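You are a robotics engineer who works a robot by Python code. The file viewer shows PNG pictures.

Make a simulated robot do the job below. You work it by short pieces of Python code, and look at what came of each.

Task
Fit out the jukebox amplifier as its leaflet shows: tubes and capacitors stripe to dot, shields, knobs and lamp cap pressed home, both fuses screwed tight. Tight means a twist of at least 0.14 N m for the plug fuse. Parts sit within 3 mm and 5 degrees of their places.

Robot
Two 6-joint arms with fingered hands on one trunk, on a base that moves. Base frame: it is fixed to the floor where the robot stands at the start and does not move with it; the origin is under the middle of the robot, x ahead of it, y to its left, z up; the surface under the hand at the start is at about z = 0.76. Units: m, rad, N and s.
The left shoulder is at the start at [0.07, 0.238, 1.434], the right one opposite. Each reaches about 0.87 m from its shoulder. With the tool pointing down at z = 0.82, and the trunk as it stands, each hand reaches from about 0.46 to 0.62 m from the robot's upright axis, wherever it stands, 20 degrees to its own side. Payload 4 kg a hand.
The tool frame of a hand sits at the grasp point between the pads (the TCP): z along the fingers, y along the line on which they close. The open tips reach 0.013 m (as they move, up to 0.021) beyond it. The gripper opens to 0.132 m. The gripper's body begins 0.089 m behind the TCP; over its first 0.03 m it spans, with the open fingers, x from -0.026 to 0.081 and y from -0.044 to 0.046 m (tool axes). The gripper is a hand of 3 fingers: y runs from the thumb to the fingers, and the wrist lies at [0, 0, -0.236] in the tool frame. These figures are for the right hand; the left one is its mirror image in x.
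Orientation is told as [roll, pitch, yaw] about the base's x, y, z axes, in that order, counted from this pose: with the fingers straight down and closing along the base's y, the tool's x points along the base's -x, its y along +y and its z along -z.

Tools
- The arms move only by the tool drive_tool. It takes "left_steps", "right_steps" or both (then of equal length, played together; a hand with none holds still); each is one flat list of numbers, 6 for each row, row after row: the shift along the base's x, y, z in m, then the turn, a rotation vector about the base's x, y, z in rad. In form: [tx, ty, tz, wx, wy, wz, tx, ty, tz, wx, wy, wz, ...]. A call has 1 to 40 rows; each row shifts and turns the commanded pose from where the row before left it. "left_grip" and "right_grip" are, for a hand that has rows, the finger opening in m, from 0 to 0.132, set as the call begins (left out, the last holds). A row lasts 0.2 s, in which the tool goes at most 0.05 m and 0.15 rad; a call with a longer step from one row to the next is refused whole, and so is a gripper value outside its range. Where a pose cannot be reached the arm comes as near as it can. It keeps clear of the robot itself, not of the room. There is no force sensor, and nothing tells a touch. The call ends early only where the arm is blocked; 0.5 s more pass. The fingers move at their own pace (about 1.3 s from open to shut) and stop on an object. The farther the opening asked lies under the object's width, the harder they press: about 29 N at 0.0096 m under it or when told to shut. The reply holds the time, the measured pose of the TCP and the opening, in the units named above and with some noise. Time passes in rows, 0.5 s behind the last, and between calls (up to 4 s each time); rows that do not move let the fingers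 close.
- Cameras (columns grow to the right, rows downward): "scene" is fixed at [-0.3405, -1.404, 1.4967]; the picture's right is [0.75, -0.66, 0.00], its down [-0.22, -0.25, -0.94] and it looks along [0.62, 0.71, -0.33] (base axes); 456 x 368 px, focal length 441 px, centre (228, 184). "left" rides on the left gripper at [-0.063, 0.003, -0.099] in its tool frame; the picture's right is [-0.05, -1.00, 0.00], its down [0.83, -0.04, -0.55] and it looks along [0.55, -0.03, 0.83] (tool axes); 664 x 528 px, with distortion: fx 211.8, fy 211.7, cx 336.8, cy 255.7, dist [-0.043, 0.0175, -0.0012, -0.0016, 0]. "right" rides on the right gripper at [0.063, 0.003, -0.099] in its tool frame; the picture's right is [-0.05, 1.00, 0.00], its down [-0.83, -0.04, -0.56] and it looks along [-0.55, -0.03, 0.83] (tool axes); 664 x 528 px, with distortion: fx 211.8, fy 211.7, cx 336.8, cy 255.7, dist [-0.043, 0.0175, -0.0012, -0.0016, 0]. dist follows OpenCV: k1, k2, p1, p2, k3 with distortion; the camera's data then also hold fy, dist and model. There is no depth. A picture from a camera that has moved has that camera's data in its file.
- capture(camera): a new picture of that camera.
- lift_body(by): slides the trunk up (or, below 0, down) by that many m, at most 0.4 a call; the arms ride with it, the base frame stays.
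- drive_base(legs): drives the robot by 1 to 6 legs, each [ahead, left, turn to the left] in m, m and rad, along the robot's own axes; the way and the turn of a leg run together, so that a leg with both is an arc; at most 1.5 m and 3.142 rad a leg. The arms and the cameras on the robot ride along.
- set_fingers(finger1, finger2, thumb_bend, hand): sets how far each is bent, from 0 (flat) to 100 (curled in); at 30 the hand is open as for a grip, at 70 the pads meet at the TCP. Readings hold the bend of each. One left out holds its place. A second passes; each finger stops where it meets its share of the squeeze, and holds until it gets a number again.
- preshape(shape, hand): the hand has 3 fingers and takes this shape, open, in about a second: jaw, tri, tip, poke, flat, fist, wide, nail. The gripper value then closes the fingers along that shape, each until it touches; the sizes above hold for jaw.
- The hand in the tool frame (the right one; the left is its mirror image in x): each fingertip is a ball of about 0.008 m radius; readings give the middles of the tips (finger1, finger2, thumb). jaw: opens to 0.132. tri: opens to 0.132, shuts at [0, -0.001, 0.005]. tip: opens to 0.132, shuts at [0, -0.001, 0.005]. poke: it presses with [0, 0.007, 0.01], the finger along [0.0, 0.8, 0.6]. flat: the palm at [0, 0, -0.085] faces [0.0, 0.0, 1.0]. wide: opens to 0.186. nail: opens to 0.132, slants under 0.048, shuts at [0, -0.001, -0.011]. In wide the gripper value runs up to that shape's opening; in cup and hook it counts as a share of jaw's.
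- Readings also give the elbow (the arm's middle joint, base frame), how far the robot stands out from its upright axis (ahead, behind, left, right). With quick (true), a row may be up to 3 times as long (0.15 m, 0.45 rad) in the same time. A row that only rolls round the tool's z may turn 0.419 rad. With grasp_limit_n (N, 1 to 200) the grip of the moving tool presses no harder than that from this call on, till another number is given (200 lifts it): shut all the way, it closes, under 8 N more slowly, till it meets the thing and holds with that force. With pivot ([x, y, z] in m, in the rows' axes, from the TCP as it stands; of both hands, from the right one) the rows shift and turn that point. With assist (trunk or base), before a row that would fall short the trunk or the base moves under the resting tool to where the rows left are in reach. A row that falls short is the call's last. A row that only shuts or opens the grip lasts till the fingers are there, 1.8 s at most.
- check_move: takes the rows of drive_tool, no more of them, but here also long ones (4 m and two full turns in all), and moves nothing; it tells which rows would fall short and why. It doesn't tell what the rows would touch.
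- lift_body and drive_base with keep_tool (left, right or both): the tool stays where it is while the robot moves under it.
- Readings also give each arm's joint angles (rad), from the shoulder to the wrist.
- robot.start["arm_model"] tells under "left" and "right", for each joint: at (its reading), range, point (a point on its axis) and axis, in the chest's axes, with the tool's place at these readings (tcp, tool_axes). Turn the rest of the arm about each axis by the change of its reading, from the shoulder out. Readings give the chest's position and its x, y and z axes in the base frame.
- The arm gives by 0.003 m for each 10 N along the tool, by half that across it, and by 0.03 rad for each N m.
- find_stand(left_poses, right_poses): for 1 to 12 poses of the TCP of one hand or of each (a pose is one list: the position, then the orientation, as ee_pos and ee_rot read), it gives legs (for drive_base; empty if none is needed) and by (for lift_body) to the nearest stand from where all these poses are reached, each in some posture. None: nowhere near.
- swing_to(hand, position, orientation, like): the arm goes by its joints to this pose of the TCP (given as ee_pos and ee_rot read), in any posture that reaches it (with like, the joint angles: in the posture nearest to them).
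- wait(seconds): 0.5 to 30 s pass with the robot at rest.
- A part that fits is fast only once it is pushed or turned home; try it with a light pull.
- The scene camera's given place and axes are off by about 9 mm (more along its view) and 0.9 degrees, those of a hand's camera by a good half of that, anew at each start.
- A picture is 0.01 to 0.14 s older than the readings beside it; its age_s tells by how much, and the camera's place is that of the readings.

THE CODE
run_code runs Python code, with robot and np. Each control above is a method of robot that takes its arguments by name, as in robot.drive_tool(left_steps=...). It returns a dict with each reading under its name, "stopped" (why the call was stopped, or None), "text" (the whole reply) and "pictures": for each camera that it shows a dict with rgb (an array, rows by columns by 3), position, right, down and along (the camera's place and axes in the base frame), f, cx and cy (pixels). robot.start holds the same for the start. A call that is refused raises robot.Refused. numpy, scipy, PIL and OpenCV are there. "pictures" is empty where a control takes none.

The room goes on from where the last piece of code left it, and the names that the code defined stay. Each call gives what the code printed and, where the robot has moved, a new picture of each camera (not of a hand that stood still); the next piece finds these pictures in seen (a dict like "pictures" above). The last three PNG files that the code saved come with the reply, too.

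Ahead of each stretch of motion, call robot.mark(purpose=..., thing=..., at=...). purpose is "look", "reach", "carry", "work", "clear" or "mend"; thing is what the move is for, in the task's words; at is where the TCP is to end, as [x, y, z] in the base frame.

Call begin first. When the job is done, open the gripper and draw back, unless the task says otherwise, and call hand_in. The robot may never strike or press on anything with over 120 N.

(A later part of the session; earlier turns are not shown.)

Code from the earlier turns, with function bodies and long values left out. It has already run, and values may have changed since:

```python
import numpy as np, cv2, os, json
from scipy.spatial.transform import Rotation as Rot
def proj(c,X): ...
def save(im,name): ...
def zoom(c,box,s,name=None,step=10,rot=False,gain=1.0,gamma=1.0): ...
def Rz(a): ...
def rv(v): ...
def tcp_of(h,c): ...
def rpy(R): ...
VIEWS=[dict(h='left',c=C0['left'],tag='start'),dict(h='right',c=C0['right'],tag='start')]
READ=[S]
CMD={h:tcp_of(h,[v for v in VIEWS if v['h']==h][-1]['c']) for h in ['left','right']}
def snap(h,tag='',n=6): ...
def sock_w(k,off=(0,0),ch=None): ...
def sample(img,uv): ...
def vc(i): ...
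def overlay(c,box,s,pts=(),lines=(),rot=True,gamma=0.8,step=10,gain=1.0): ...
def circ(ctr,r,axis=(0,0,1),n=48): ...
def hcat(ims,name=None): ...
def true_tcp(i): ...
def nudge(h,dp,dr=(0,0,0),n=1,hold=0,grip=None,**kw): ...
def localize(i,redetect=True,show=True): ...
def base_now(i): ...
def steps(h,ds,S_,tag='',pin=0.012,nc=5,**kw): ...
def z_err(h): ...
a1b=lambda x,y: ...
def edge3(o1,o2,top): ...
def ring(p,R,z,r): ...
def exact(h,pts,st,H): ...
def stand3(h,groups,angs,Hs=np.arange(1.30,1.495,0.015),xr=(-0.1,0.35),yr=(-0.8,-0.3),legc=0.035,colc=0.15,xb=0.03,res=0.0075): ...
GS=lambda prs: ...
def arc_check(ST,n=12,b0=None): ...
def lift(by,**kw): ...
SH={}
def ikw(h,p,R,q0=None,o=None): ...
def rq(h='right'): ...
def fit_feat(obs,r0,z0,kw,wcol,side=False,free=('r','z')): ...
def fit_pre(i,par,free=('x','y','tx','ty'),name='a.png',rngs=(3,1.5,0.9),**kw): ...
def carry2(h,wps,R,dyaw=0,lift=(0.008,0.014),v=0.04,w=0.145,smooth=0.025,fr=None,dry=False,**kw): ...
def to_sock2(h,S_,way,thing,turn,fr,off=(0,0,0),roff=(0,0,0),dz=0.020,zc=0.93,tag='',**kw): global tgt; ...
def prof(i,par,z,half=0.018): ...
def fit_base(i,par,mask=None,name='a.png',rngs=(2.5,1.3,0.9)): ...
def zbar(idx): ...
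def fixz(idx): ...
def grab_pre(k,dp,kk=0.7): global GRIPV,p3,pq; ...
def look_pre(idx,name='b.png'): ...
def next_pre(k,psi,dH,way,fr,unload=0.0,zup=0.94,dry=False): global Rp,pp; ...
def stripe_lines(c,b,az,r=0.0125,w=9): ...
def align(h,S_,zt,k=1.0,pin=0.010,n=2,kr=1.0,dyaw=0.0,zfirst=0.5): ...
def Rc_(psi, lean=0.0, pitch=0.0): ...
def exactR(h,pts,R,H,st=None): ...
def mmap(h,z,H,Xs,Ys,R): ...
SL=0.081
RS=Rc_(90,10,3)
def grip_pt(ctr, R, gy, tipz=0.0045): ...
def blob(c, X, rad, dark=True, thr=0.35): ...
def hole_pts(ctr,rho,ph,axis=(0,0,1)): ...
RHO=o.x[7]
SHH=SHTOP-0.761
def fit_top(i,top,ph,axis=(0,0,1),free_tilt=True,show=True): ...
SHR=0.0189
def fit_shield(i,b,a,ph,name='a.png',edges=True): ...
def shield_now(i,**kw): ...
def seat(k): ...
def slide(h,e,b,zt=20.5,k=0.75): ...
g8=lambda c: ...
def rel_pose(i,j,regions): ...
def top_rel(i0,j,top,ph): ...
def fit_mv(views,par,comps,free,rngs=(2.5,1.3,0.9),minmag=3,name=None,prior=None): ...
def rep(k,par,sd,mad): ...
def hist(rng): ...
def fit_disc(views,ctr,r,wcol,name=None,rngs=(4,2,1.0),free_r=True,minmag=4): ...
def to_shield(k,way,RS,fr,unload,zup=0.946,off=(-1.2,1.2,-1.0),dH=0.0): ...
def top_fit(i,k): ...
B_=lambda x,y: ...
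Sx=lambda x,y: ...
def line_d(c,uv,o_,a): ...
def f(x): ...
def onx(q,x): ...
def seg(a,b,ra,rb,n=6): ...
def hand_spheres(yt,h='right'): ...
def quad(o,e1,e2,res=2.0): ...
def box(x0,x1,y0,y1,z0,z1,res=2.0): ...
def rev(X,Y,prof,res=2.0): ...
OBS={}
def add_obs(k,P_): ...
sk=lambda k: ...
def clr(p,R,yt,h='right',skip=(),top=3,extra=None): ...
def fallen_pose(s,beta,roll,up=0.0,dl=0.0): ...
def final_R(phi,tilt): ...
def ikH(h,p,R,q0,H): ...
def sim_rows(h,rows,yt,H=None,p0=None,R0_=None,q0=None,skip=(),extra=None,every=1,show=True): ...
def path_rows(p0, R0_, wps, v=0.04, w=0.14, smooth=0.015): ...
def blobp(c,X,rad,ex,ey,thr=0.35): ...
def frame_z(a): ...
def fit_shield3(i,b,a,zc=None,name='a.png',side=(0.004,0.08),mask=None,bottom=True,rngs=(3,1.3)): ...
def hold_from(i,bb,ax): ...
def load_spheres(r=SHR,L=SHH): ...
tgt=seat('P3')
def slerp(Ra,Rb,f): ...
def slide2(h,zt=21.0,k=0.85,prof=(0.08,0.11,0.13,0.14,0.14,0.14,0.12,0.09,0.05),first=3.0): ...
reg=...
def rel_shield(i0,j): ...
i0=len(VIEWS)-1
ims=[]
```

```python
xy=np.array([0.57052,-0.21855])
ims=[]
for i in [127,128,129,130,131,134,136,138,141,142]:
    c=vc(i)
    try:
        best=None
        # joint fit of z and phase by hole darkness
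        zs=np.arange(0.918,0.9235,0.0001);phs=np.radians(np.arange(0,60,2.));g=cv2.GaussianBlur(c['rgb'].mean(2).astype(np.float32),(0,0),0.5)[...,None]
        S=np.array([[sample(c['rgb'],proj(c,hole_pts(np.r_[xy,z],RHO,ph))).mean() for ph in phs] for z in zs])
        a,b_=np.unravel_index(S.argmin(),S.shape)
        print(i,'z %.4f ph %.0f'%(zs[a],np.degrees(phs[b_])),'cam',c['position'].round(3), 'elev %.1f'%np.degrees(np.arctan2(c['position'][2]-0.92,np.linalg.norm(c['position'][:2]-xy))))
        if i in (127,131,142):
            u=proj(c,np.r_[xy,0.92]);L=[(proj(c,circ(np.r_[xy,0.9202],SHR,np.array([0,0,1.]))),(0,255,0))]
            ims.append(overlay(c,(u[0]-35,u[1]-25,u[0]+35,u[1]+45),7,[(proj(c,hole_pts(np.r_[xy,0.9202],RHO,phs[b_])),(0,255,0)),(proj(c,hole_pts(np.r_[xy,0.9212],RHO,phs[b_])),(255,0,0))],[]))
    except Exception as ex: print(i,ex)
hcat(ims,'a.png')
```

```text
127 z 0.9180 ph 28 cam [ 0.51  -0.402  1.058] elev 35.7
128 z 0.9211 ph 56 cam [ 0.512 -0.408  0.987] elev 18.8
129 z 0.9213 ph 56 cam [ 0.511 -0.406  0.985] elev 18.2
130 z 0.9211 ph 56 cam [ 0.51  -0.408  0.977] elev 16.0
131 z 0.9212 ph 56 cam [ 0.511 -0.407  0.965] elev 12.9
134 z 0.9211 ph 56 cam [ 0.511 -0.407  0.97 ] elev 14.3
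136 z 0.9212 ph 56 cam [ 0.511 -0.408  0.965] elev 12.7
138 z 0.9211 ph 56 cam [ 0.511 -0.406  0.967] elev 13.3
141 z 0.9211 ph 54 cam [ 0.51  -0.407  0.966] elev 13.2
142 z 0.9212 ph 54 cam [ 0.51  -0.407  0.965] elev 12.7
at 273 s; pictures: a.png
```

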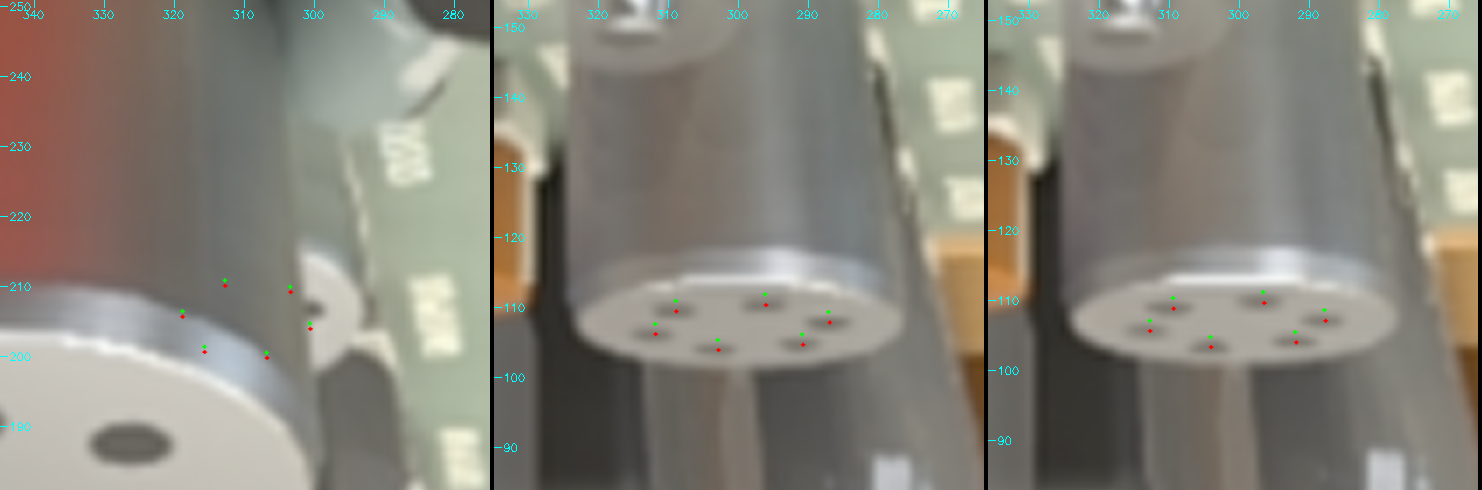

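```python
p=CMD['right'][0]
robot.mark(purpose='work',thing='shield',at=[float(p[0]),float(p[1]),float(p[2]+0.0056)])
e,b=steps('right',[[0,0,2.6],[0,0,1.5],[0,0,1.5],[0,0,0],[0,0,0],[0,0,0],[0,0,0]],tgt,pin=0,nc=10);bb=rel_shield(i0,len(VIEWS)-1)
print(true_tcp(-1)[0], z_err('right'))
```

```text
t=274.9 stopped=None w=0.0335 cmd [ 0.5497 -0.3377  0.8841] [ 0.2969  1.3159 -1.7177]
   view 143 cam-cmd mm [-1.7  2.  -1.9] mrad [ 3.1  7.4 -1.9] | read-cmd mm [-1.   0.7 -2.6]
   loc n=4 rms 0.06 dv [ 1.4 -0.7 -0.6 -0.4  0.1 -0.4]
   moved [ 0.4  -0.24  1.56] [-4.4  3.1  0.5] true-cmd [-0.38  1.32 -2.47] [ 2.6  7.5 -2.3]
   base over socket 1.1 mm, pins off [-0.16 -0.53] mm, tilt [ 0.1 -1.1] mrad
131 143 112 [-0.38 -0.14  0.99 -2.71  3.77  0.28] [0.02 0.02 0.03 0.15 0.23 0.16] 0.07498191811833976
   load -1.58
   top [ 0.5512  -0.33245  0.92139] axis [   1.    -5.3 1000. ] holes 6 rms 0.032 {'L': (0.1, 7), 'R': (-0.19, 9), 'b': (0.01, 15)} sd [0.  0.1 0.1 1.1 1.2 1.7]
   foot [-0.08 -0.88  1.39]
[ 0.54929811 -0.33639968  0.88165193] -0.0024773658696868317
at 275 s; pictures: scene
```

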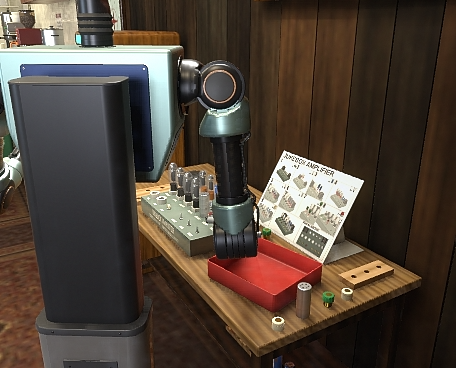

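```python
for i in list(range(111,122))+list(range(128,144)):
    v=VIEWS[i];p,R=true_tcp(i);r=v['read']
    print(i,'err',((p-v['cmd'][0])*1e3).round(1),'rot',(Rot.from_matrix(R@v['cmd'][1].T).as_rotvec()*1e3).round(1),'q',r['right_joint angles'],'chest',r['chest position'][2],'tips',np.round(np.array(r['right_fingertips'])*1e3,1).tolist() if 0 else '')
```

```text
111 err [-3.1  1.2 -1.5] rot [ 0.9 -0.2 -2.8] q [0.744, -0.168, 0.0, 1.161, -0.094, -1.728, -2.059] chest 1.3762 tips 
112 err [-1.2  2.  -0.7] rot [ 2.3  1.9 -1.8] q [0.712, -0.15, 0.0, 0.99, -0.08, -1.525, -2.054] chest 1.3762 tips 
113 err [-1.5  1.6 -0.3] rot [ 3.2 -0.6 -2.6] q [0.703, -0.152, 0.0, 0.993, -0.084, -1.522, -2.054] chest 1.3762 tips 
114 err [-1.6  1.1 -0.5] rot [ 2.3 -0.4 -2.2] q [0.7, -0.148, 0.0, 0.977, -0.08, -1.503, -2.054] chest 1.3762 tips 
115 err [-1.7  2.1  2. ] rot [ 3.4 -1.9 -3.4] q [0.712, -0.148, 0.0, 0.918, -0.08, -1.452, -2.049] chest 1.3758 tips 
116 err [-1.7  2.1  4.2] rot [ 6.4 -3.7 -3.1] q [0.714, -0.147, 0.0, 0.909, -0.077, -1.445, -2.049] chest 1.3757 tips 
117 err [-1.7  1.4 -0.7] rot [ 3.7 -0.9 -3.8] q [0.705, -0.147, 0.0, 0.932, -0.08, -1.463, -2.051] chest 1.3747 tips 
118 err [-1.8  1.2 -1.8] rot [ 2.6  0.4 -3. ] q [0.703, -0.147, 0.0, 0.941, -0.079, -1.466, -2.053] chest 1.3748 tips 
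119 err [-1.7  1.5  5.2] rot [ 6.1 -4.  -4. ] q [0.716, -0.145, 0.0, 0.908, -0.079, -1.445, -2.049] chest 1.3764 tips 
120 err [-1.6  1.1 -2.5] rot [ 1.1  2.1 -3.8] q [0.707, -0.147, 0.0, 0.934, -0.079, -1.468, -2.051] chest 1.3766 tips 
121 err [-1.3  1.2  8. ] rot [ 8.8 -1.9 -3.6] q [0.714, -0.143, 0.0, 0.911, -0.073, -1.445, -2.051] chest 1.3765 tips 
128 err [ 0.5  1.3 -1.2] rot [ 2.6  7.1 -2.9] q [-0.204, 0.115, 0.0, 1.553, 1.576, -0.288, -0.028] chest 1.3754 tips 
129 err [ 0.2  2.4 -0.1] rot [ 2.4  7.  -2.7] q [-0.197, 0.106, 0.0, 1.539, 1.597, -0.288, -0.058] chest 1.3754 tips 
130 err [-0.7  1.4 -1.2] rot [ 3.2  5.8 -3. ] q [-0.195, 0.106, 0.0, 1.513, 1.677, -0.29, -0.143] chest 1.3754 tips 
131 err [-0.   1.4  2.4] rot [ 5.6  3.3 -2.4] q [-0.176, 0.103, 0.0, 1.45, 1.82, -0.298, -0.298] chest 1.3764 tips 
132 err [-0.1  1.5  4.7] rot [ 8.5  2.9 -2.7] q [-0.175, 0.101, 0.0, 1.445, 1.841, -0.3, -0.319] chest 1.3764 tips 
133 err [-0.3  1.5 -1.9] rot [ 0.5  8.2 -2.6] q [-0.183, 0.103, 0.0, 1.471, 1.761, -0.295, -0.236] chest 1.3747 tips 
134 err [-0.3  1.7 -0.7] rot [ 2.1  7.5 -2.9] q [-0.185, 0.103, 0.0, 1.48, 1.747, -0.293, -0.218] chest 1.3749 tips 
135 err [0.2 1.4 3.8] rot [ 8.7  1.8 -2.3] q [-0.173, 0.103, 0.0, 1.442, 1.845, -0.302, -0.321] chest 1.3764 tips 
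136 err [0.2 1.6 3.8] rot [ 8.9  1.8 -2.1] q [-0.171, 0.101, 0.0, 1.442, 1.845, -0.302, -0.321] chest 1.3763 tips 
137 err [ 0.4  1.8 -0.4] rot [ 4.5  5.7 -2.6] q [-0.175, 0.101, 0.0, 1.452, 1.805, -0.298, -0.279] chest 1.3757 tips 
138 err [ 0.   2.1 -1.1] rot [ 2.3  7.1 -2.6] q [-0.18, 0.101, 0.0, 1.464, 1.78, -0.297, -0.255] chest 1.3754 tips 
139 err [-0.1  2.   2. ] rot [ 5.4  4.2 -2.4] q [-0.173, 0.101, 0.0, 1.449, 1.82, -0.298, -0.297] chest 1.3764 tips 
140 err [0.1 2.5 8.2] rot [16.4 -0.3 -1.4] q [-0.162, 0.101, 0.0, 1.422, 1.894, -0.309, -0.37] chest 1.3767 tips 
141 err [-0.8  1.1 -1.1] rot [ 2.2  6.8 -2.2] q [-0.183, 0.103, 0.0, 1.466, 1.785, -0.297, -0.26] chest 1.3761 tips 
142 err [-0.8  1.6  1.6] rot [ 7.1  4.3 -2.8] q [-0.176, 0.101, 0.0, 1.447, 1.834, -0.3, -0.311] chest 1.3763 tips 
143 err [-0.4  1.3 -2.5] rot [ 2.9  7.1 -2.2] q [-0.182, 0.103, 0.0, 1.464, 1.787, -0.297, -0.26] chest 1.3755 tips
at 275 s; pictures: none, as the robot has not moved
```

```python
p=CMD['right'][0]
robot.mark(purpose='work',thing='shield',at=[float(p[0]),float(p[1]),float(p[2]-0.006)])
e,b=steps('right',[[0,0,-2.0],[0,0,-2.0],[0,0,-2.0]],tgt,pin=0,nc=10);bb=rel_shield(i0,len(VIEWS)-1)
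print(true_tcp(-1)[0], z_err('right'))
```

```text
t=275.8 stopped=None w=0.0335 cmd [ 0.5497 -0.3377  0.8781] [ 0.2969  1.3159 -1.7177]
   view 144 cam-cmd mm [-1.6  1.6  1.2] mrad [ 7.5  4.9 -2.1] | read-cmd mm [-1.5  1.7  1.3]
   loc n=4 rms 0.07 dv [ 1.6  0.3  0.7 -0.1  0.2 -0.4]
   moved [ 0.34  0.6  -1.66] [ 4.6 -2.  -0.3] true-cmd [-0.04  1.86  1.87] [ 7.4  5.1 -2.4]
   base over socket -0.5 mm, pins off [0.3  0.25] mm, tilt [-2.3 -5.9] mrad
131 144 112 [-0.05  0.53 -0.66  1.97  1.    0.1 ] [0.02 0.02 0.03 0.15 0.28 0.12] 0.08417226917698883
   load 2.77
   top [ 0.55159 -0.33165  0.92013] axis [   0.7    0.5 1000. ] holes 6 rms 0.034 {'L': (0.15, 8), 'R': (-0.04, 9), 'b': (0.02, 17)} sd [0.1 0.1 0.1 1.1 1.1 1.8]
   foot [ 0.33 -0.59  0.13]
[ 0.54962407 -0.33573525  0.88000268] 0.001873392846248989
at 276 s; pictures: scene
```

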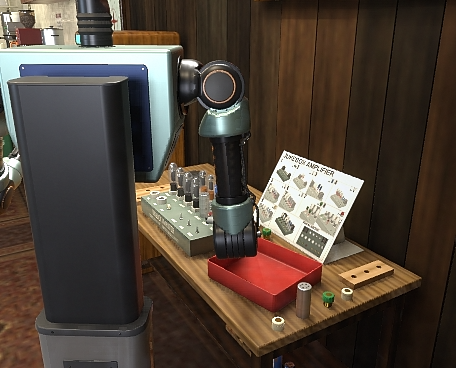

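```python
p=CMD['right'][0]
robot.mark(purpose='mend',thing='shield',at=[float(p[0]),float(p[1]),float(p[2]+0.034)])
rows=[[0,0,6],[0,0,10],[0,0,11],[0,0,7]]
print(robot.check_move(right_steps=[float(x) for r_ in rows for x in np.r_[np.array(r_)*1e-3,0,0,0]])['text'])
e,b=steps('right',rows,tgt,pin=0,nc=10)
j=len(VIEWS)-1
bb,ax=fit_shield3(j,*base_now(j),rngs=(2,1.3),name='a.png');print(((bb-tgt)*1e3).round(2))
```

```text
every row is in reach
right fingertips at the last pose, as now bent (base frame): [[0.573, -0.34, 0.923], [0.571, -0.345, 0.9], [0.528, -0.324, 0.908]]
t=277.0 stopped=None w=0.0335 cmd [ 0.5497 -0.3377  0.9121] [ 0.2969  1.3159 -1.7177]
   view 145 cam-cmd mm [ 0.6  0.2 -2. ] mrad [ 1.3  7.  -2. ] | read-cmd mm [-0.3  0.3 -1.6]
   loc n=7 rms 0.11 dv [ 0.6 -0.   0.2 -0.   0.9 -0.8]
   moved [ 1.28 -1.74 30.29] [-6.2  3.6 -0.4] true-cmd [ 1.22  0.19 -1.84] [ 1.3  7.9 -2.8]
   base over socket 29.7 mm, pins off [ 1.42 -1.73] mm, tilt [0.6 0.2] mrad
   top [ 0.55301 -0.33301  0.94996] axis [   3.9    4.9 1000. ] holes 6 rms 0.032 {'L': (0.03, 8), 'R': (-0.03, 8), 'b': (0.01, 18)} sd [0.  0.1 0.1 1.1 0.9 2. ]
[ 1.47 -2.35 29.96]
at 277 s; pictures: scene, right, a.png
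```

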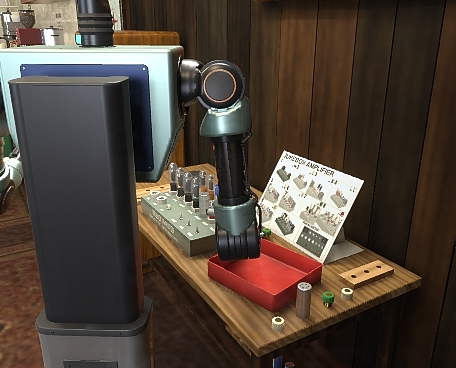

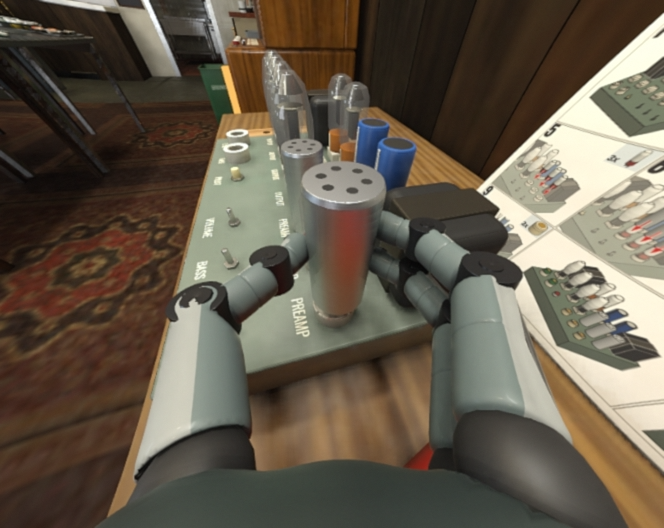

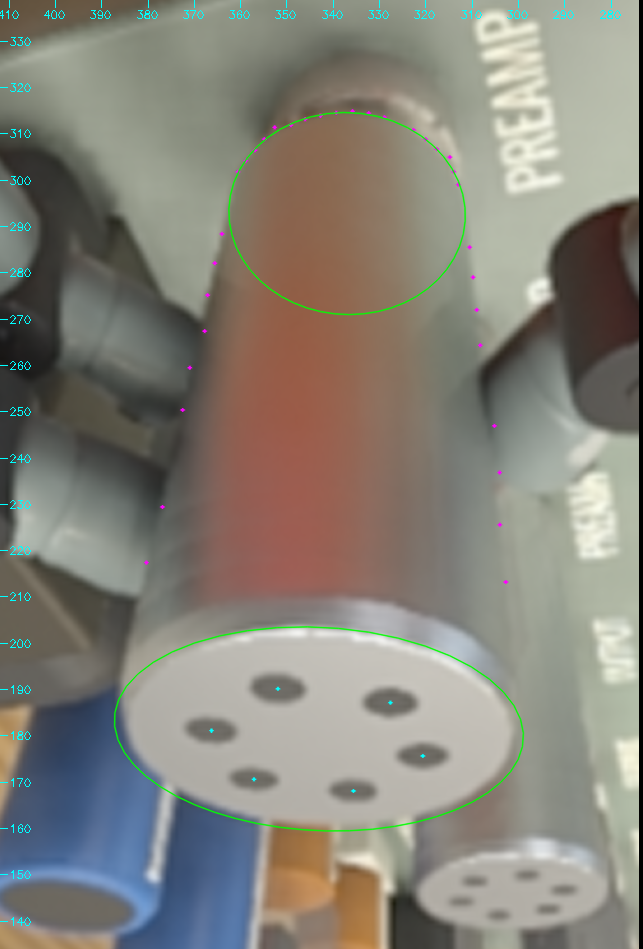

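```python
hold_from(j,bb,ax)
p=CMD['right'][0]
robot.mark(purpose='carry',thing='shield',at=[float(p[0]-0.001),float(p[1]+0.0015),float(p[2]-0.031)])
e,b=steps('right',[[-1.0,1.6,-6.0],[0,0,-5.5]],tgt,pin=0,nc=10)
j=len(VIEWS)-1
bb,ax=fit_shield3(j,*base_now(j),rngs=(2,1.3),name=None);print(((bb-tgt)*1e3).round(2))
```

```text
hold [-46.58  -3.37  16.25] [ 0.9691  0.0675 -0.2374]
t=277.7 stopped=None w=0.0335 cmd [ 0.5487 -0.3361  0.9006] [ 0.2969  1.3159 -1.7177]
   view 146 cam-cmd mm [-1.1  1.6 -1.9] mrad [ 1.5  8.2 -3.2] | read-cmd mm [-1.8  1.5 -1.4]
   loc n=7 rms 0.09 dv [ 0.3  0.3  0.4  0.2  0.6 -0.4]
   moved [ -3.06   3.28 -11.13] [ 0.4  0.9 -0.8] true-cmd [-0.84  1.87 -1.47] [ 1.7  8.8 -3.6]
   base over socket 18.8 mm, pins off [-1.63  0.95] mm, tilt [4.8 4.6] mrad
   top [ 0.55    -0.32971  0.93882] axis [   4.5    4.2 1000. ] holes 6 rms 0.029 {'L': (0.04, 7), 'R': (-0.01, 8), 'b': (0.05, 15)} sd [0.  0.1 0.1 1.2 1.  1.7]
[-1.59  1.01 18.81]
at 278 s; pictures: scene, right
```

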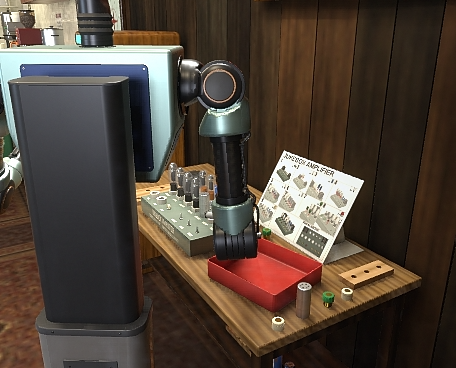

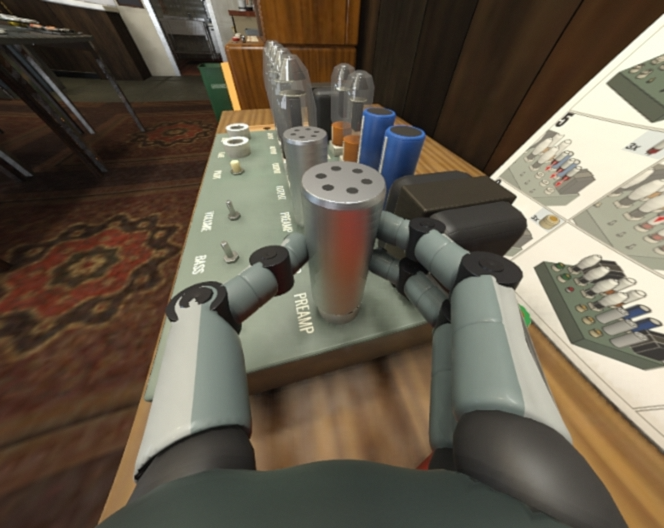

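```python
e,b=steps('right',[[0.9,-0.6,-1.5],[0,0,-3.0],[0,0,-3.0]],tgt,pin=0,nc=10)
j=len(VIEWS)-1
bb,ax=fit_shield3(j,*base_now(j),rngs=(2,1.3),name=None);print(((bb-tgt)*1e3).round(2))
```

```text
t=278.8 stopped=None w=0.0335 cmd [ 0.5496 -0.3367  0.8931] [ 0.2969  1.3159 -1.7177]
   view 147 cam-cmd mm [-0.2  1.9 -1.9] mrad [ 1.2  6.4 -1.4] | read-cmd mm [-0.6  1.7 -1.3]
   loc n=4 rms 0.06 dv [ 0.3  0.   1.1  0.6  0.3 -0.3]
   moved [ 1.83 -0.5  -6.88] [ 0.1 -2.1  1.9] true-cmd [ 0.09  1.97 -0.84] [ 1.8  6.7 -1.7]
   base over socket 12.0 mm, pins off [0.3  0.46] mm, tilt [2.7 4.5] mrad
   top [ 0.55177 -0.33016  0.93197] axis [   5.1    6.5 1000. ] holes 6 rms 0.022 {'L': (-0.0, 7), 'R': (-0.01, 8), 'b': (0.08, 11)} sd [0.  0.1 0.1 1.1 1.1 1.7]
[ 0.12  0.36 11.97]
at 279 s; pictures: scene, right
```

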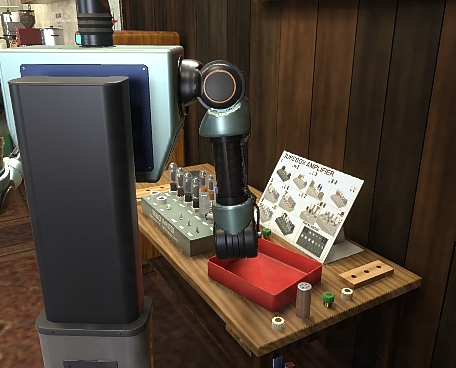

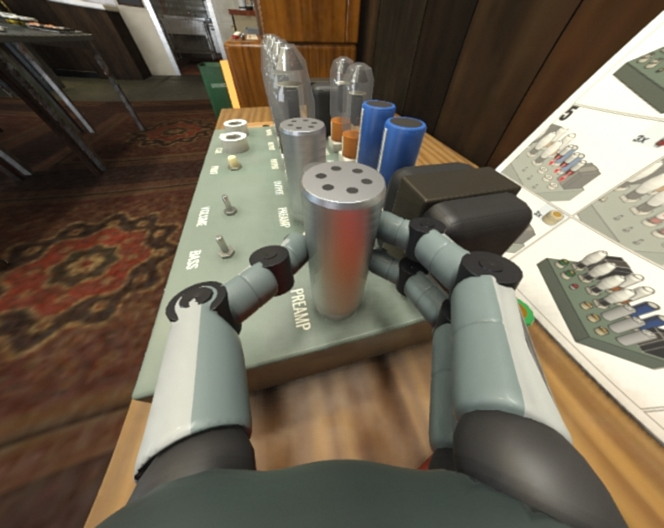

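```python
def gauge(j):
    v=VIEWS[j];p,R=true_tcp(j);r=Rot.from_matrix(R@v['cmd'][1].T).as_rotvec()*1e3;return ((r[0]-r[1])/2**.5+3.3)/1.5
p=CMD['right'][0]
robot.mark(purpose='work',thing='shield',at=[float(p[0]),float(p[1]),float(p[2]-0.012)])
for rows in ([[0,0,-3.0],[0,0,-3.0]],[[0,0,-3.0]]):
    e,b=steps('right',rows,tgt,pin=0,nc=10);j=len(VIEWS)-1;bb=rel_shield(i0,j);print('   gauge %.1f'%gauge(j))
```

```text
t=279.6 stopped=None w=0.0335 cmd [ 0.5496 -0.3367  0.8871] [ 0.2969  1.3159 -1.7177]
   view 148 cam-cmd mm [-0.6  2.  -1.6] mrad [ 1.8  6.5 -3.3] | read-cmd mm [-1.4  0.3 -2.4]
   loc n=4 rms 0.06 dv [ 0.1 -0.1 -0.   0.1  0.2  0.4]
   moved [-0.53 -0.02 -6.77] [ 0.1 -0.  -1.3] true-cmd [-0.44  1.95 -1.61] [ 1.9  6.7 -2.9]
   base over socket 5.2 mm, pins off [-0.23  0.44] mm, tilt [2.7 4.4] mrad
131 148 112 [-0.41  1.4   4.76 -3.57  4.25 -0.49] [0.03 0.03 0.03 0.2  0.24 0.24] 0.13718015098490355
   load -0.80
   top [ 0.55137 -0.3303   0.92514] axis [  3.8   9.3 999.9] holes 6 rms 0.035 {'L': (0.11, 8), 'R': (-0.14, 8), 'b': (0.04, 11)} sd [0.1 0.1 0.1 1.7 1.1 1.9]
   foot [-0.17 -0.03  5.14]
   gauge -0.4
t=280.1 stopped=None w=0.0335 cmd [ 0.5496 -0.3367  0.8841] [ 0.2969  1.3159 -1.7177]
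   view 149 cam-cmd mm [-1.5  1.2 -2.4] mrad [ 1.5  6.3 -2.1] | read-cmd mm [-1.3  1.2 -2.1]
   loc n=4 rms 0.07 dv [ 1.   0.5  1.2  0.2  0.4 -0.3]
   moved [-0.26 -0.07 -2.44] [-0.3 -0.8  0.5] true-cmd [-0.58  1.73 -1.15] [ 1.7  6.7 -2.5]
   base over socket 2.7 mm, pins off [-0.37  0.22] mm, tilt [2.6 4.6] mrad
131 149 112 [-0.69  1.37  2.23 -3.88  3.54 -0.34] [0.03 0.03 0.04 0.18 0.26 0.19] 0.11989558238924758
   load -0.33
   top [ 0.55101 -0.33041  0.9227 ] axis [  4.6  12.4 999.9] holes 6 rms 0.052 {'L': (0.09, 8), 'R': (-0.34, 9), 'b': (0.05, 15)} sd [0.1 0.1 0.1 1.6 1.6 2.6]
   foot [-0.6  -0.42  2.7 ]
   gauge -0.2
at 280 s; pictures: scene, right
```

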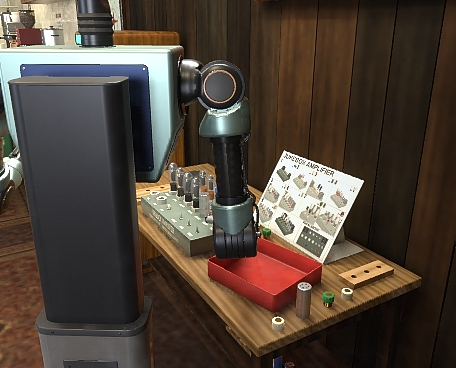

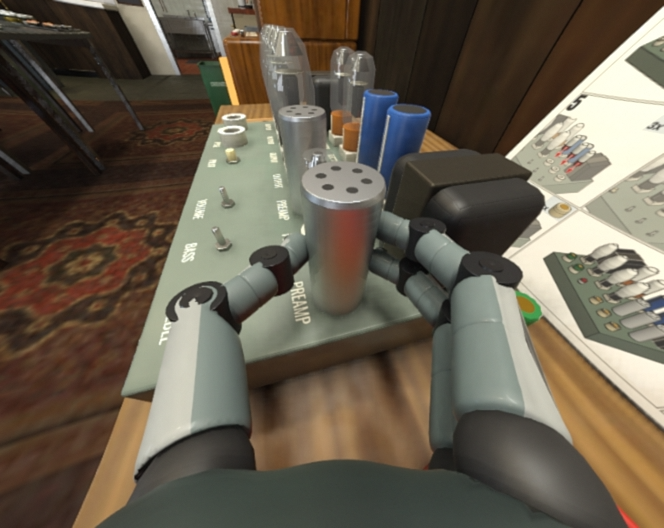

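```python
for rows in ([[0,0,-3.0]],[[0,0,-2.5]],[[0,0,-3.0]]):
    e,b=steps('right',rows,tgt,pin=0,nc=10);j=len(VIEWS)-1;bb=rel_shield(i0,j);print('   gauge %.1f'%gauge(j))
```

```text
t=280.7 stopped=None w=0.0335 cmd [ 0.5496 -0.3367  0.8811] [ 0.2969  1.3159 -1.7177]
   view 150 cam-cmd mm [-1.3  1.6 -0.6] mrad [ 0.7  5.5 -2.4] | read-cmd mm [-0.6  2.2 -1.2]
   loc n=4 rms 0.08 dv [ 0.6  0.1  0.3  0.2  0.4 -0. ]
   moved [-0.19 -0.14 -2.03] [-0.8 -1.   0.4] true-cmd [-0.79  1.62 -0.26] [ 0.9  5.9 -2.4]
   base over socket 0.5 mm, pins off [-0.54  0.07] mm, tilt [1.8 5.4] mrad
131 150 112 [-0.87  1.22 -0.01 -3.83  2.94 -0.3 ] [0.02 0.02 0.03 0.17 0.26 0.16] 0.08491772356528315
   load 0.43
   top [ 0.55081 -0.33058  0.92045] axis [  3.    9.6 999.9] holes 6 rms 0.037 {'L': (0.03, 8), 'R': (-0.13, 9), 'b': (0.03, 16)} sd [0.1 0.1 0.1 1.  1.1 2. ]
   foot [-0.65 -0.33  0.45]
   gauge 0.1
t=281.1 stopped=None w=0.0335 cmd [ 0.5496 -0.3367  0.8786] [ 0.2969  1.3159 -1.7177]
   view 151 cam-cmd mm [-1.1  1.8  0.6] mrad [ 4.9  5.5 -4.1] | read-cmd mm [-0.8  1.7  1.1]
   loc n=4 rms 0.10 dv [ 0.1 -0.2  0.9  0.4  0.1  0.8]
   moved [-0.2  -0.09 -0.49] [ 3.5 -0.6 -0.6] true-cmd [-0.98  1.53  1.53] [ 5.3  5.6 -3.4]
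   base over socket -0.1 mm, pins off [-0.72  0.19] mm, tilt [1.5 1. ] mrad
131 151 112 [-0.95  0.84 -0.2  -0.29  1.29 -0.1 ] [0.02 0.02 0.03 0.16 0.26 0.19] 0.07808569494252993
   load 2.74
   top [ 0.55062 -0.33146  0.92058] axis [   0.3    0.2 1000. ] holes 6 rms 0.050 {'L': (0.02, 7), 'R': (-0.17, 9), 'b': (0.02, 16)} sd [0.1 0.1 0.1 1.2 1.2 2.5]
   foot [-0.61 -0.38  0.58]
   gauge 2.5
t=281.6 stopped=None w=0.0333 cmd [ 0.5496 -0.3367  0.8756] [ 0.2969  1.3159 -1.7177]
   view 152 cam-cmd mm [-1.2  0.9  4.7] mrad [ 8.   3.2 -1.7] | read-cmd mm [-0.7  1.8  3.9]
   loc n=4 rms 0.06 dv [ 0.5  0.3  0.1 -0.   0.3 -0.3]
   moved [ 0.15 -0.01 -0.04] [ 2.6 -1.1  0.5] true-cmd [-0.71  1.23  4.79] [ 7.9  3.5 -2. ]
   base over socket 0.1 mm, pins off [-0.35  0.02] mm, tilt [-0.6 -1.7] mrad
131 152 112 [-0.86  0.93 -0.41  3.09 -0.23  0.46] [0.02 0.02 0.03 0.15 0.29 0.21] 0.0896076276584239
   load 5.53
   top [ 0.55069 -0.33133  0.92053] axis [   1.2    1.3 1000. ] holes 6 rms 0.040 {'L': (0.03, 8), 'R': (-0.18, 9), 'b': (0.0, 17)} sd [0.1 0.1 0.1 1.2 1.1 1.9]
   foot [-0.61 -0.34  0.53]
   gauge 4.8
at 282 s; pictures: scene
```

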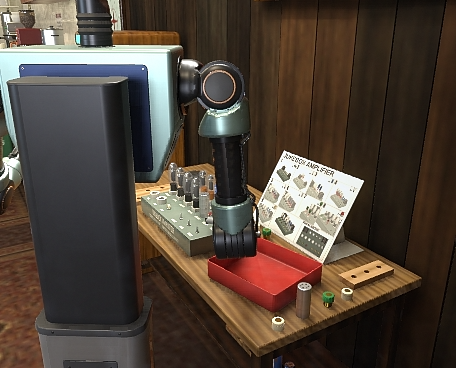

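```python
hold_from(j,bb,np.array([0.0012,0.0013,1.]))
for rows in ([[0,0,-4.0],[0,0,0]],):
    e,b=steps('right',rows,tgt,pin=0,nc=10);j=len(VIEWS)-1;bb=rel_shield(i0,j);print('   gauge %.1f'%gauge(j))
bb,ax=fit_shield3(j,tgt+[-0.0006,-0.00035,0.0004],np.array([0,0,1.]),rngs=(2,1.3),name='a.png');print(((bb-tgt)*1e3).round(2))
```

```text
hold [-46.17  -3.32  15.58] [ 0.97    0.0679 -0.2332]
t=282.2 stopped=None w=0.0334 cmd [ 0.5496 -0.3367  0.8716] [ 0.2969  1.3159 -1.7177]
   view 153 cam-cmd mm [-1.8  2.   6.5] mrad [12.7  0.  -2.3] | read-cmd mm [-2.8  0.4  7.5]
   loc n=4 rms 0.09 dv [ 1.  -0.1  1.4  1.   0.2  0.3]
   moved [-0.07  0.52 -0.77] [ 5.  -2.9 -0. ] true-cmd [-0.84  1.85  7.85] [13.7  0.2 -2. ]
   base over socket -0.2 mm, pins off [-0.54  0.42] mm, tilt [-1.7 -3.7] mrad
131 153 112 [-0.85  1.03 -0.82  8.26 -4.57  0.62] [0.02 0.02 0.03 0.16 0.26 0.2 ] 0.08968383202096675
   load 9.12
   top [ 0.55064 -0.33138  0.92054] axis [   0.6    1.6 1000. ] holes 6 rms 0.032 {'L': (-0.01, 7), 'R': (-0.09, 9), 'b': (0.01, 15)} sd [0.1 0.1 0.1 1.2 1.1 1.6]
   foot [-0.61 -0.42  0.54]
   gauge 9.3
   top [ 0.55064 -0.33139  0.92055] axis [   0.8    1.6 1000. ] holes 6 rms 0.033 {'L': (0.0, 8), 'R': (-0.08, 9), 'b': (0.03, 14)} sd [0.1 0.1 0.1 1.2 1.1 1.6]
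[-0.63 -0.44  0.54]
at 282 s; pictures: scene, a.png
```

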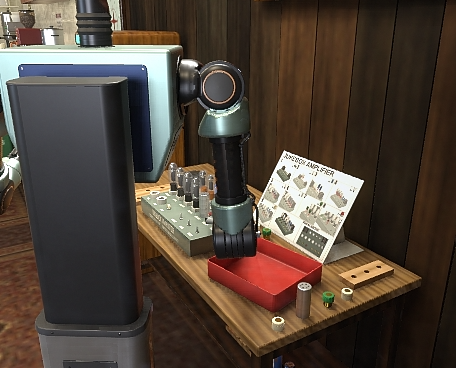

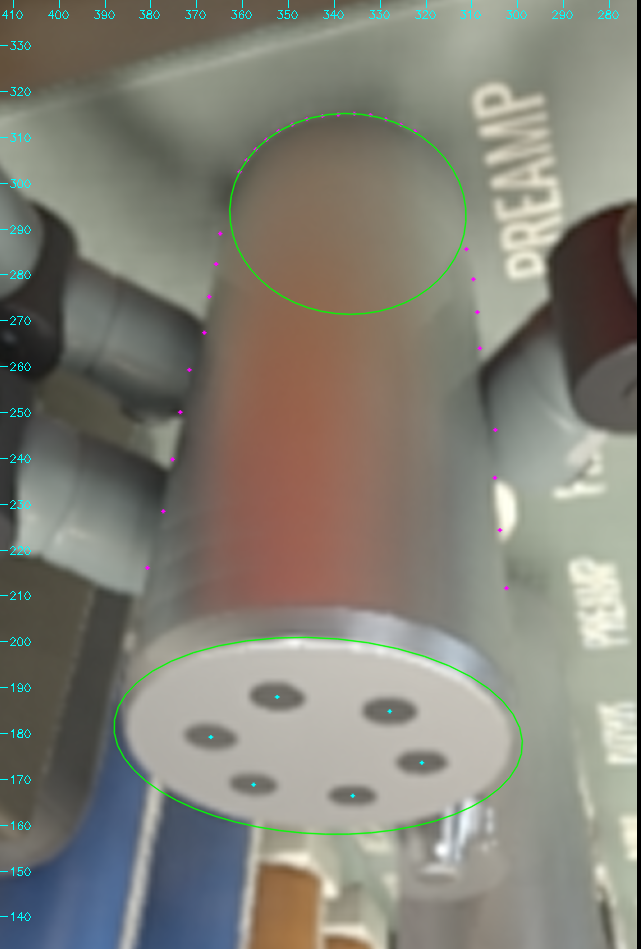

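```python
p=CMD['right'][0]
robot.mark(purpose='clear',thing='shield',at=[float(p[0]),float(p[1]),float(p[2]+0.009)])
e,b=steps('right',[[0,0,4.5],[0,0,4.4]],tgt,pin=0,nc=10);j=len(VIEWS)-1;bb=rel_shield(i0,j);print('   gauge %.1f'%gauge(j))
print(list(OBS))
```

```text
t=282.9 stopped=None w=0.0333 cmd [ 0.5496 -0.3367  0.8805] [ 0.2969  1.3159 -1.7177]
   view 154 cam-cmd mm [-2.   2.1  0.3] mrad [ 4.7  5.1 -4.6] | read-cmd mm [-1.2  1.7 -0.3]
   loc n=4 rms 0.10 dv [ 1.1 -0.7 -0.4  0.1 -0.1  0.9]
   moved [-0.13  0.02  0.61] [-9.   6.3 -1.9] true-cmd [-0.89  1.45 -0.08] [ 4.8  5.  -3.7]
   base over socket 0.7 mm, pins off [-0.82 -0.42] mm, tilt [3.2 5.1] mrad
131 154 112 [-0.71  1.01 -0.35  0.32  2.16  0.35] [0.02 0.02 0.02 0.14 0.23 0.14] 0.05894813192435322
   load 0.69
   top [ 0.5508  -0.33125  0.92043] axis [   1.8    1.7 1000. ] holes 6 rms 0.052 {'L': (-0.08, 7), 'R': (-0.13, 9), 'b': (0.05, 17)} sd [0.1 0.1 0.1 1.4 1.2 2.6]
   foot [-0.56 -0.3   0.43]
   gauge 2.4
['tray', 'leaflet', 'chassis', 'trR', 'trL', 'rack', 'O1', 'O2', 'O3', 'O4', 'R1', 'R2', 'F1', 'F2', 'P1', 'P2', 'P3', 'V', 'B', 'T', 'knob1', 'knob2', 'knob3', 'fuse1', 'fuse2', 'sh1', 'lamp']
at 283 s; pictures: scene
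```

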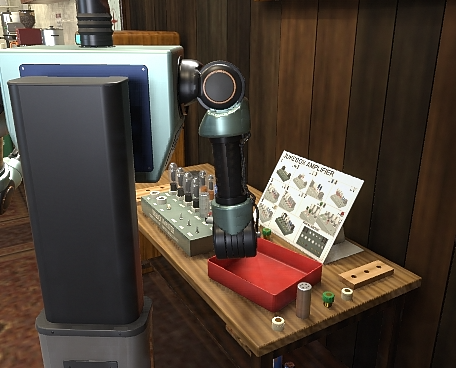

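```python
print(SH['sh1'],SL, RS, rpy(RS))
```

```text
{'x': np.float64(0.46769656566117856), 'y': np.float64(-0.7807442644371052), 'z0': 0.761, 'h': np.float64(0.08894005657922721), 'r': np.float64(0.01896565630886206)} 0.081 [[-0.1644749  -0.98304345  0.08107766]
 [-0.97099017  0.17582444  0.16206125]
 [-0.17356868 -0.0520706  -0.98344424]] [-0.05289779 -0.1744522   1.40300022]
at 283 s; pictures: none, as the robot has not moved
```

```python
for k,(X,Y) in dict(P1=(-3.6,-90.6),P3=(-3.7,-204.8)).items(): add_obs(k,rev(X,Y,[(18.9,831),(18.9,921),(0,921)]))
H0=READ[-1]['chest position'][2]
s1=np.array([SH['sh1']['x'],SH['sh1']['y'],0.761+SL])
for lean,pitch in [(10,3),(15,3),(20,3),(25,3),(15,0),(20,0)]:
    RP=Rc_(90,lean,pitch);gp=grip_pt(seat('P2')+[0,0,SL],RP,0.001)
    print(lean,pitch,'P2 reach',exactR('right',[gp-[0,0,0.006],gp,gp+[0,0,0.1]],RP,H0).round(2),clr(gp,RP,0.0+30,skip=('P2',)))
    for dy in (-40,-60,-80,-100,-120):
        R=Rz(np.radians(dy))@RP;g=grip_pt(s1,R,0.001)
        print('    ',dy,exactR('right',[g,g+[0,0,0.04],g+[0,0,0.07],g+[0.03,0.06,0.10]],R,H0).round(2),clr(g,R,36,skip=('sh1',),top=2))
```

```text
10 3 P2 reach [0.19 0.19 0.16] [(8.5, 'trR', 'th0'), (26.8, 'P1', 'f20'), (26.9, 'P3', 'f10')]
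     -40 [-2.36 -2.33 -2.41 -1.64] [(18.8, 'tray', 'f20'), (54.1, 'fuse1', 'th0')]
     -60 [-2.02 -2.01 -2.1  -1.39] [(17.7, 'tray', 'f20'), (63.4, 'fuse1', 'th0')]
     -80 [-0.37 -1.67 -1.78 -1.15] [(16.2, 'tray', 'f10'), (64.6, 'table', 'f10')]
     -100 [ 0.07 -1.36 -1.5  -0.94] [(15.5, 'tray', 'f10'), (64.6, 'table', 'f10')]
     -120 [ 0.1  -1.13 -1.31 -0.8 ] [(18.7, 'tray', 'f10'), (54.8, 'fuse1', 'f20')]
15 3 P2 reach [0.2  0.2  0.21] [(8.0, 'trR', 'th0'), (27.0, 'P1', 'f20'), (27.1, 'P3', 'f10')]
     -40 [-2.64 -2.62 -2.67 -1.72] [(19.5, 'tray', 'f20'), (54.2, 'fuse1', 'th0')]
     -60 [-0.98 -2.16 -2.21 -1.34] [(18.5, 'tray', 'f20'), (63.6, 'fuse1', 'th0')]
     -80 [ 0.   -1.64 -1.73 -0.98] [(15.8, 'tray', 'f10'), (63.7, 'table', 'f10')]
     -100 [ 0.13 -1.16 -1.28 -0.66] [(15.2, 'tray', 'f10'), (63.7, 'table', 'f10')]
     -120 [ 0.19 -0.79 -0.95 -0.43] [(18.2, 'tray', 'f10'), (55.6, 'fuse1', 'f20')]
20 3 P2 reach [0.21 0.21 0.23] [(7.7, 'trR', 'th0'), (26.7, 'P3', 'f10'), (27.2, 'P1', 'f20')]
     -40 [-2.86 -2.93 -2.93 -1.83] [(20.4, 'tray', 'f20'), (54.3, 'fuse1', 'th0')]
     -60 [-1.65 -2.3  -2.36 -1.26] [(19.3, 'tray', 'f20'), (62.8, 'table', 'f10')]
     -80 [ 0.03 -1.64 -1.69 -0.77] [(15.2, 'tray', 'f10'), (62.8, 'table', 'f10')]
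     -100 [ 0.16 -0.56 -1.03 -0.36] [(14.6, 'tray', 'f10'), (62.8, 'table', 'f10')]
     -120 [ 0.27  0.09 -0.54  0.07] [(17.7, 'tray', 'f10'), (56.5, 'fuse1', 'f20')]
25 3 P2 reach [0.23 0.23 0.25] [(7.3, 'trR', 'th0'), (25.9, 'P3', 'f10'), (27.5, 'P1', 'f20')]
     -40 [-3.02 -3.2  -3.21 -1.99] [(21.2, 'tray', 'f20'), (54.4, 'fuse1', 'th0')]
     -60 [-0.82 -2.47 -2.49 -1.24] [(19.2, 'tray', 'f10'), (62.0, 'table', 'f10')]
     -80 [ 0.04 -0.98 -1.66 -0.51] [(14.7, 'tray', 'f10'), (62.0, 'table', 'f10')]
     -100 [ 0.19  0.06 -0.86  0.06] [(14.1, 'tray', 'f10'), (62.0, 'table', 'f10')]
     -120 [0.33 0.23 0.04 0.16] [(17.1, 'tray', 'f10'), (57.5, 'fuse1', 'f20')]
15 0 P2 reach [0.25 0.25 0.19] [(6.3, 'trR', 'th0'), (26.7, 'P3', 'f10'), (27.1, 'P1', 'f20')]
     -40 [-2.87 -2.83 -2.88 -1.92] [(20.9, 'tray', 'f20'), (52.7, 'fuse1', 'th0')]
     -60 [-2.4  -2.43 -2.47 -1.56] [(19.8, 'tray', 'f20'), (62.3, 'fuse1', 'th0')]
     -80 [-1.16 -1.94 -2.   -1.19] [(16.6, 'tray', 'f10'), (65.5, 'table', 'f10')]
     -100 [ 0.06 -1.44 -1.53 -0.85] [(16.0, 'tray', 'f10'), (65.5, 'table', 'f10')]
     -120 [ 0.17 -1.   -1.13 -0.57] [(19.1, 'tray', 'f10'), (57.0, 'fuse1', 'f20')]
20 0 P2 reach [0.26 0.26 0.25] [(5.8, 'trR', 'th0'), (25.9, 'P3', 'f10'), (27.4, 'P1', 'f20')]
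     -40 [-3.13 -3.12 -3.14 -2.05] [(21.8, 'tray', 'f20'), (52.8, 'fuse1', 'th0')]
     -60 [-1.48 -2.57 -2.61 -1.5 ] [(20.4, 'tray', 'f10'), (62.3, 'fuse1', 'th0')]
     -80 [-0.26 -1.92 -1.98 -0.98] [(16.1, 'tray', 'f10'), (64.7, 'table', 'f10')]
     -100 [ 0.11 -1.28 -1.31 -0.54] [(15.6, 'tray', 'f10'), (64.7, 'table', 'f10')]
     -120 [ 0.23  0.04 -0.73 -0.11] [(18.7, 'tray', 'f10'), (58.0, 'fuse1', 'f20')]
at 283 s; pictures: none, as the robot has not moved
```

```python
for lean,pitch in [(10,3),(15,3),(20,3)]:
  for H in (1.43,1.45,1.465,1.48):
    RP=Rc_(90,lean,pitch);gp=grip_pt(seat('P2')+[0,0,SL],RP,0.001)
    s='%d %.3f P2 %s'%(lean,H,exactR('right',[gp-[0,0,0.008],gp+[0,0,0.1]],RP,H).round(2))
    for dy in (-60,-90,-120):
        R=Rz(np.radians(dy))@RP;g=grip_pt(s1,R,0.001)
        s+=' | %d %s'%(dy,exactR('right',[g,g+[0,0,0.045],g+[0,0,0.075],g+[0.03,0.06,0.10]],R,H).round(2))
    print(s)
```

```text
10 1.430 P2 [0.21 0.19] | -60 [ 0.19 -0.82 -2.   -0.69] | -90 [ 0.27  0.09 -1.5  -0.05] | -120 [ 0.29  0.15 -0.89  0.1 ]
10 1.450 P2 [0.22 0.19] | -60 [ 0.26  0.08 -2.03 -0.02] | -90 [0.32 0.19 0.   0.13] | -120 [0.34 0.22 0.09 0.19]
10 1.465 P2 [0.23 0.19] | -60 [ 0.3   0.15 -0.14  0.11] | -90 [0.35 0.24 0.12 0.2 ] | -120 [0.36 0.27 0.17 0.24]
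10 1.480 P2 [0.19 0.19] | -60 [0.34 0.21 0.08 0.18] | -90 [0.38 0.29 0.19 0.25] | -120 [0.39 0.31 0.22 0.28]
15 1.430 P2 [0.21 0.2 ] | -60 [ 0.15 -0.58 -2.14 -0.81] | -90 [ 0.26  0.11 -1.    0.08] | -120 [0.34 0.22 0.07 0.2 ]
15 1.450 P2 [0.22 0.2 ] | -60 [ 0.22  0.05 -1.06  0.01] | -90 [0.31 0.19 0.06 0.19] | -120 [0.38 0.28 0.18 0.27]
15 1.465 P2 [0.22 0.2 ] | -60 [ 0.26  0.12 -0.25  0.13] | -90 [0.35 0.23 0.13 0.24] | -120 [0.4  0.32 0.24 0.3 ]
15 1.480 P2 [0.23 0.2 ] | -60 [0.3  0.17 0.05 0.2 ] | -90 [0.38 0.27 0.19 0.29] | -120 [0.42 0.35 0.28 0.34]
20 1.430 P2 [0.22 0.22] | -60 [ 0.13 -0.5  -2.31 -0.92] | -90 [ 0.25  0.13 -0.1   0.17] | -120 [0.39 0.3  0.19 0.29]
20 1.450 P2 [0.22 0.21] | -60 [ 0.19  0.03 -1.5   0.06] | -90 [0.3  0.19 0.09 0.25] | -120 [0.42 0.34 0.27 0.34]
20 1.465 P2 [0.23 0.21] | -60 [ 0.23  0.09 -0.28  0.16] | -90 [0.34 0.23 0.14 0.3 ] | -120 [0.44 0.37 0.31 0.37]
20 1.480 P2 [0.24 0.21] | -60 [0.27 0.14 0.03 0.22] | -90 [0.37 0.27 0.19 0.34] | -120 [0.46 0.4  0.34 0.39]
at 283 s; pictures: none, as the robot has not moved
```

```python
p,R=true_tcp(-1)
for dz in (0,0.02,0.04,0.06,0.09): print(dz,clr(p+[0,0,dz],R,31+1))
RP=Rc_(90,10,3);RS1=Rz(np.radians(-85))@RP;g0=grip_pt(s1,RS1,0.001)
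Hn=H0+0.09;p1=CMD['right'][0]+[0,0,0.09];R1=CMD['right'][1]
off=np.array([-1.5,1.2,-1.2])*1e-3
hov=g0+[0,0,0.05]-off
rows=path_rows(p1,R1,[([0.535,-0.42,0.975],slerp(R1,RS1,0.2)),([0.48,-0.72,0.935],slerp(R1,RS1,0.95)),(hov,RS1)],v=0.04,w=0.14,smooth=0.02)
q0,_=ikH('right',p1,R1,np.array(READ[-1]['right_joint angles']),Hn)
print(q0.round(2),len(rows))
_=sim_rows('right',rows,36,H=Hn,p0=p1,R0_=R1,q0=q0)
```

```text
0 [(4.2, 'P3', 'f10'), (9.1, 'trR', 'f10'), (30.8, 'chassis', 'f20')]
0.02 [(4.2, 'P3', 'f10'), (9.2, 'trR', 'f10'), (37.1, 'P2', 'th0')]
0.04 [(5.3, 'P3', 'th0'), (10.5, 'trR', 'f20'), (39.6, 'P2', 'th0')]
0.06 [(8.3, 'P3', 'f20'), (16.7, 'trR', 'f20'), (48.4, 'P2', 'th0')]
0.09 [(33.1, 'P3', 'f20'), (40.6, 'trR', 'f20'), (66.4, 'P2', 'th0')]
[-0.16  0.11  0.    1.43  1.82 -0.3  -0.29] 20
0 [  -4. -224.  971.] [-0.19  0.15  1.48  1.67 -0.33 -0.16] dq 0.14  [(39.8, 'P3', 'th0'), (41.7, 'trR', 'f20')]
1 [  -4. -249.  973.] [-0.24  0.24  1.57  1.49 -0.39 -0.  ] dq 0.18  [(45.7, 'P3', 'th0'), (52.1, 'trR', 'f20')]
2 [  -4. -275.  974.] [-0.29  0.32  1.64  1.39 -0.45  0.09] dq 0.11  [(61.5, 'P3', 'th0'), (67.8, 'trR', 'f20')]
3 [  -4. -299.  974.] [-0.34  0.42  1.7   1.32 -0.51  0.14] dq 0.09  [(83.0, 'P3', 'th0'), (85.4, 'trR', 'f20')]
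4 [  -5. -324.  971.] [-0.37  0.5   1.74  1.29 -0.56  0.15] dq 0.08  [(101.8, 'trR', 'f20'), (102.6, 'P3', 'f10')]
5 [  -5. -348.  968.] [-0.41  0.58  1.78  1.26 -0.61  0.15] dq 0.08  [(182.8, 'table', 'th0'), (inf, 'B', 'f10')]
6 [  -5. -372.  965.] [-0.45  0.66  1.81  1.22 -0.65  0.14] dq 0.08  [(178.6, 'table', 'th0'), (inf, 'B', 'f10')]
7 [  -5. -396.  962.] [-0.49  0.74  1.85  1.19 -0.69  0.13] dq 0.08  [(174.9, 'table', 'th0'), (inf, 'B', 'f10')]
8 [  -5. -420.  959.] [-0.53  0.81  1.88  1.15 -0.72  0.12] dq 0.07  [(171.6, 'table', 'th0'), (inf, 'B', 'f10')]
9 [  -6. -444.  955.] [-0.57  0.87  1.91  1.1  -0.76  0.12] dq 0.07  [(168.8, 'table', 'th0'), (inf, 'B', 'f10')]
10 [  -6. -468.  952.] [-0.61  0.93  1.95  1.05 -0.79  0.11] dq 0.06  [(166.5, 'table', 'th0'), (inf, 'B', 'f10')]
11 [  -6. -492.  949.] [-0.66  0.99  1.98  0.98 -0.82  0.11] dq 0.07  [(164.6, 'table', 'th0'), (inf, 'B', 'f10')]
12 [  -6. -517.  946.] [-0.7   1.03  2.01  0.91 -0.86  0.1 ] dq 0.08  [(163.2, 'table', 'th0'), (inf, 'B', 'f10')]
13 [  -6. -541.  943.] [-0.75  1.06  2.04  0.82 -0.9   0.09] dq 0.09  [(98.4, 'sh1', 'th0'), (106.1, 'tray', 'th0')]
14 [  -7. -565.  940.] [-0.79  1.07  2.07  0.73 -0.96  0.07] dq 0.09  [(83.2, 'sh1', 'th0'), (101.5, 'tray', 'th0')]
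15 [  -7. -589.  936.] [-0.83  1.06  2.09  0.62 -1.02  0.03] dq 0.10  [(73.9, 'sh1', 'th0'), (102.9, 'tray', 'th0')]
16 [  -7. -617.  924.] [-0.88  1.03  2.07  0.53 -1.02 -0.02] dq 0.09  [(61.1, 'sh1', 'th0'), (91.5, 'tray', 'f10')]
17 [  -8. -649.  903.] [-0.92  0.98  2.02  0.46 -0.98 -0.08] dq 0.08  [(41.7, 'sh1', 'th0'), (66.3, 'tray', 'f10')]
18 [  -8. -661.  895.] [-0.93  0.95  1.99  0.43 -0.96 -0.1 ] dq 0.03  [(32.9, 'sh1', 'f10'), (60.2, 'tray', 'f10')]
19 [  -8. -664.  893.] [-0.94  0.95  1.99  0.42 -0.95 -0.11] dq 0.01  [(30.3, 'sh1', 'f10'), (59.3, 'tray', 'f10')]
worst (30.3, 'sh1', 'f10', 19)
at 283 s; pictures: none, as the robot has not moved
```

```python
p=CMD['right'][0]
robot.mark(purpose='clear',thing='shield',at=[float(p[0]),float(p[1]),float(p[2]+0.09)])
nudge('right',[0,0,0.0015],grip=0.046,hold=2,grasp_limit_n=20)
snap('right','released P3',10);localize(-1);j=len(VIEWS)-1
d,c=rel_pose(i0,j,reg);v=VIEWS[j];p0,R0_=true_tcp(i0);pm,Rm=tcp_of(v['h'],v['c']);v['dv']=np.r_[p0+d[:3]-pm,Rot.from_matrix(rv(d[3:])@R0_@Rm.T).as_rotvec()]
bb,ax=fit_shield3(j,tgt+[-0.0006,-0.00035,0.0004],np.array([0,0,1.]),rngs=(2,1.3),name='a.png');print(((bb-tgt)*1e3).round(2))
print(READ[-1]['right_fingertips'])
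```

```text
t=283.9 stopped=None w=0.0460 cmd [ 0.5496 -0.3367  0.882 ] [ 0.2969  1.3159 -1.7177]
   view 155 cam-cmd mm [-0.4  1.1 -1.6] mrad [ 2.9  9.2 -3.5] | read-cmd mm [-0.7  1.2 -1.9]
   loc n=4 rms 0.05 dv [ 0.2 -0.2 -0.4 -0.6 -0.1  0.4]
131 155 112 [-0.34  0.47 -0.53 -3.26  3.68 -0.25] [0.03 0.03 0.03 0.17 0.22 0.21] 0.10024264794533622
   top [ 0.55093 -0.33174  0.92137] axis [   0.3    0.1 1000. ] holes 6 rms 0.029 {'L': (-0.11, 9), 'R': (-0.07, 8), 'b': (0.01, 16)} sd [0.1 0.1 0.1 1.  0.9 1.8]
[-0.29 -0.65  1.37]
[[0.0121, 0.0303, 0.0049], [-0.0123, 0.0305, 0.0051], [0.0003, -0.0308, 0.0045]]
at 284 s; pictures: scene, right, a.png
```

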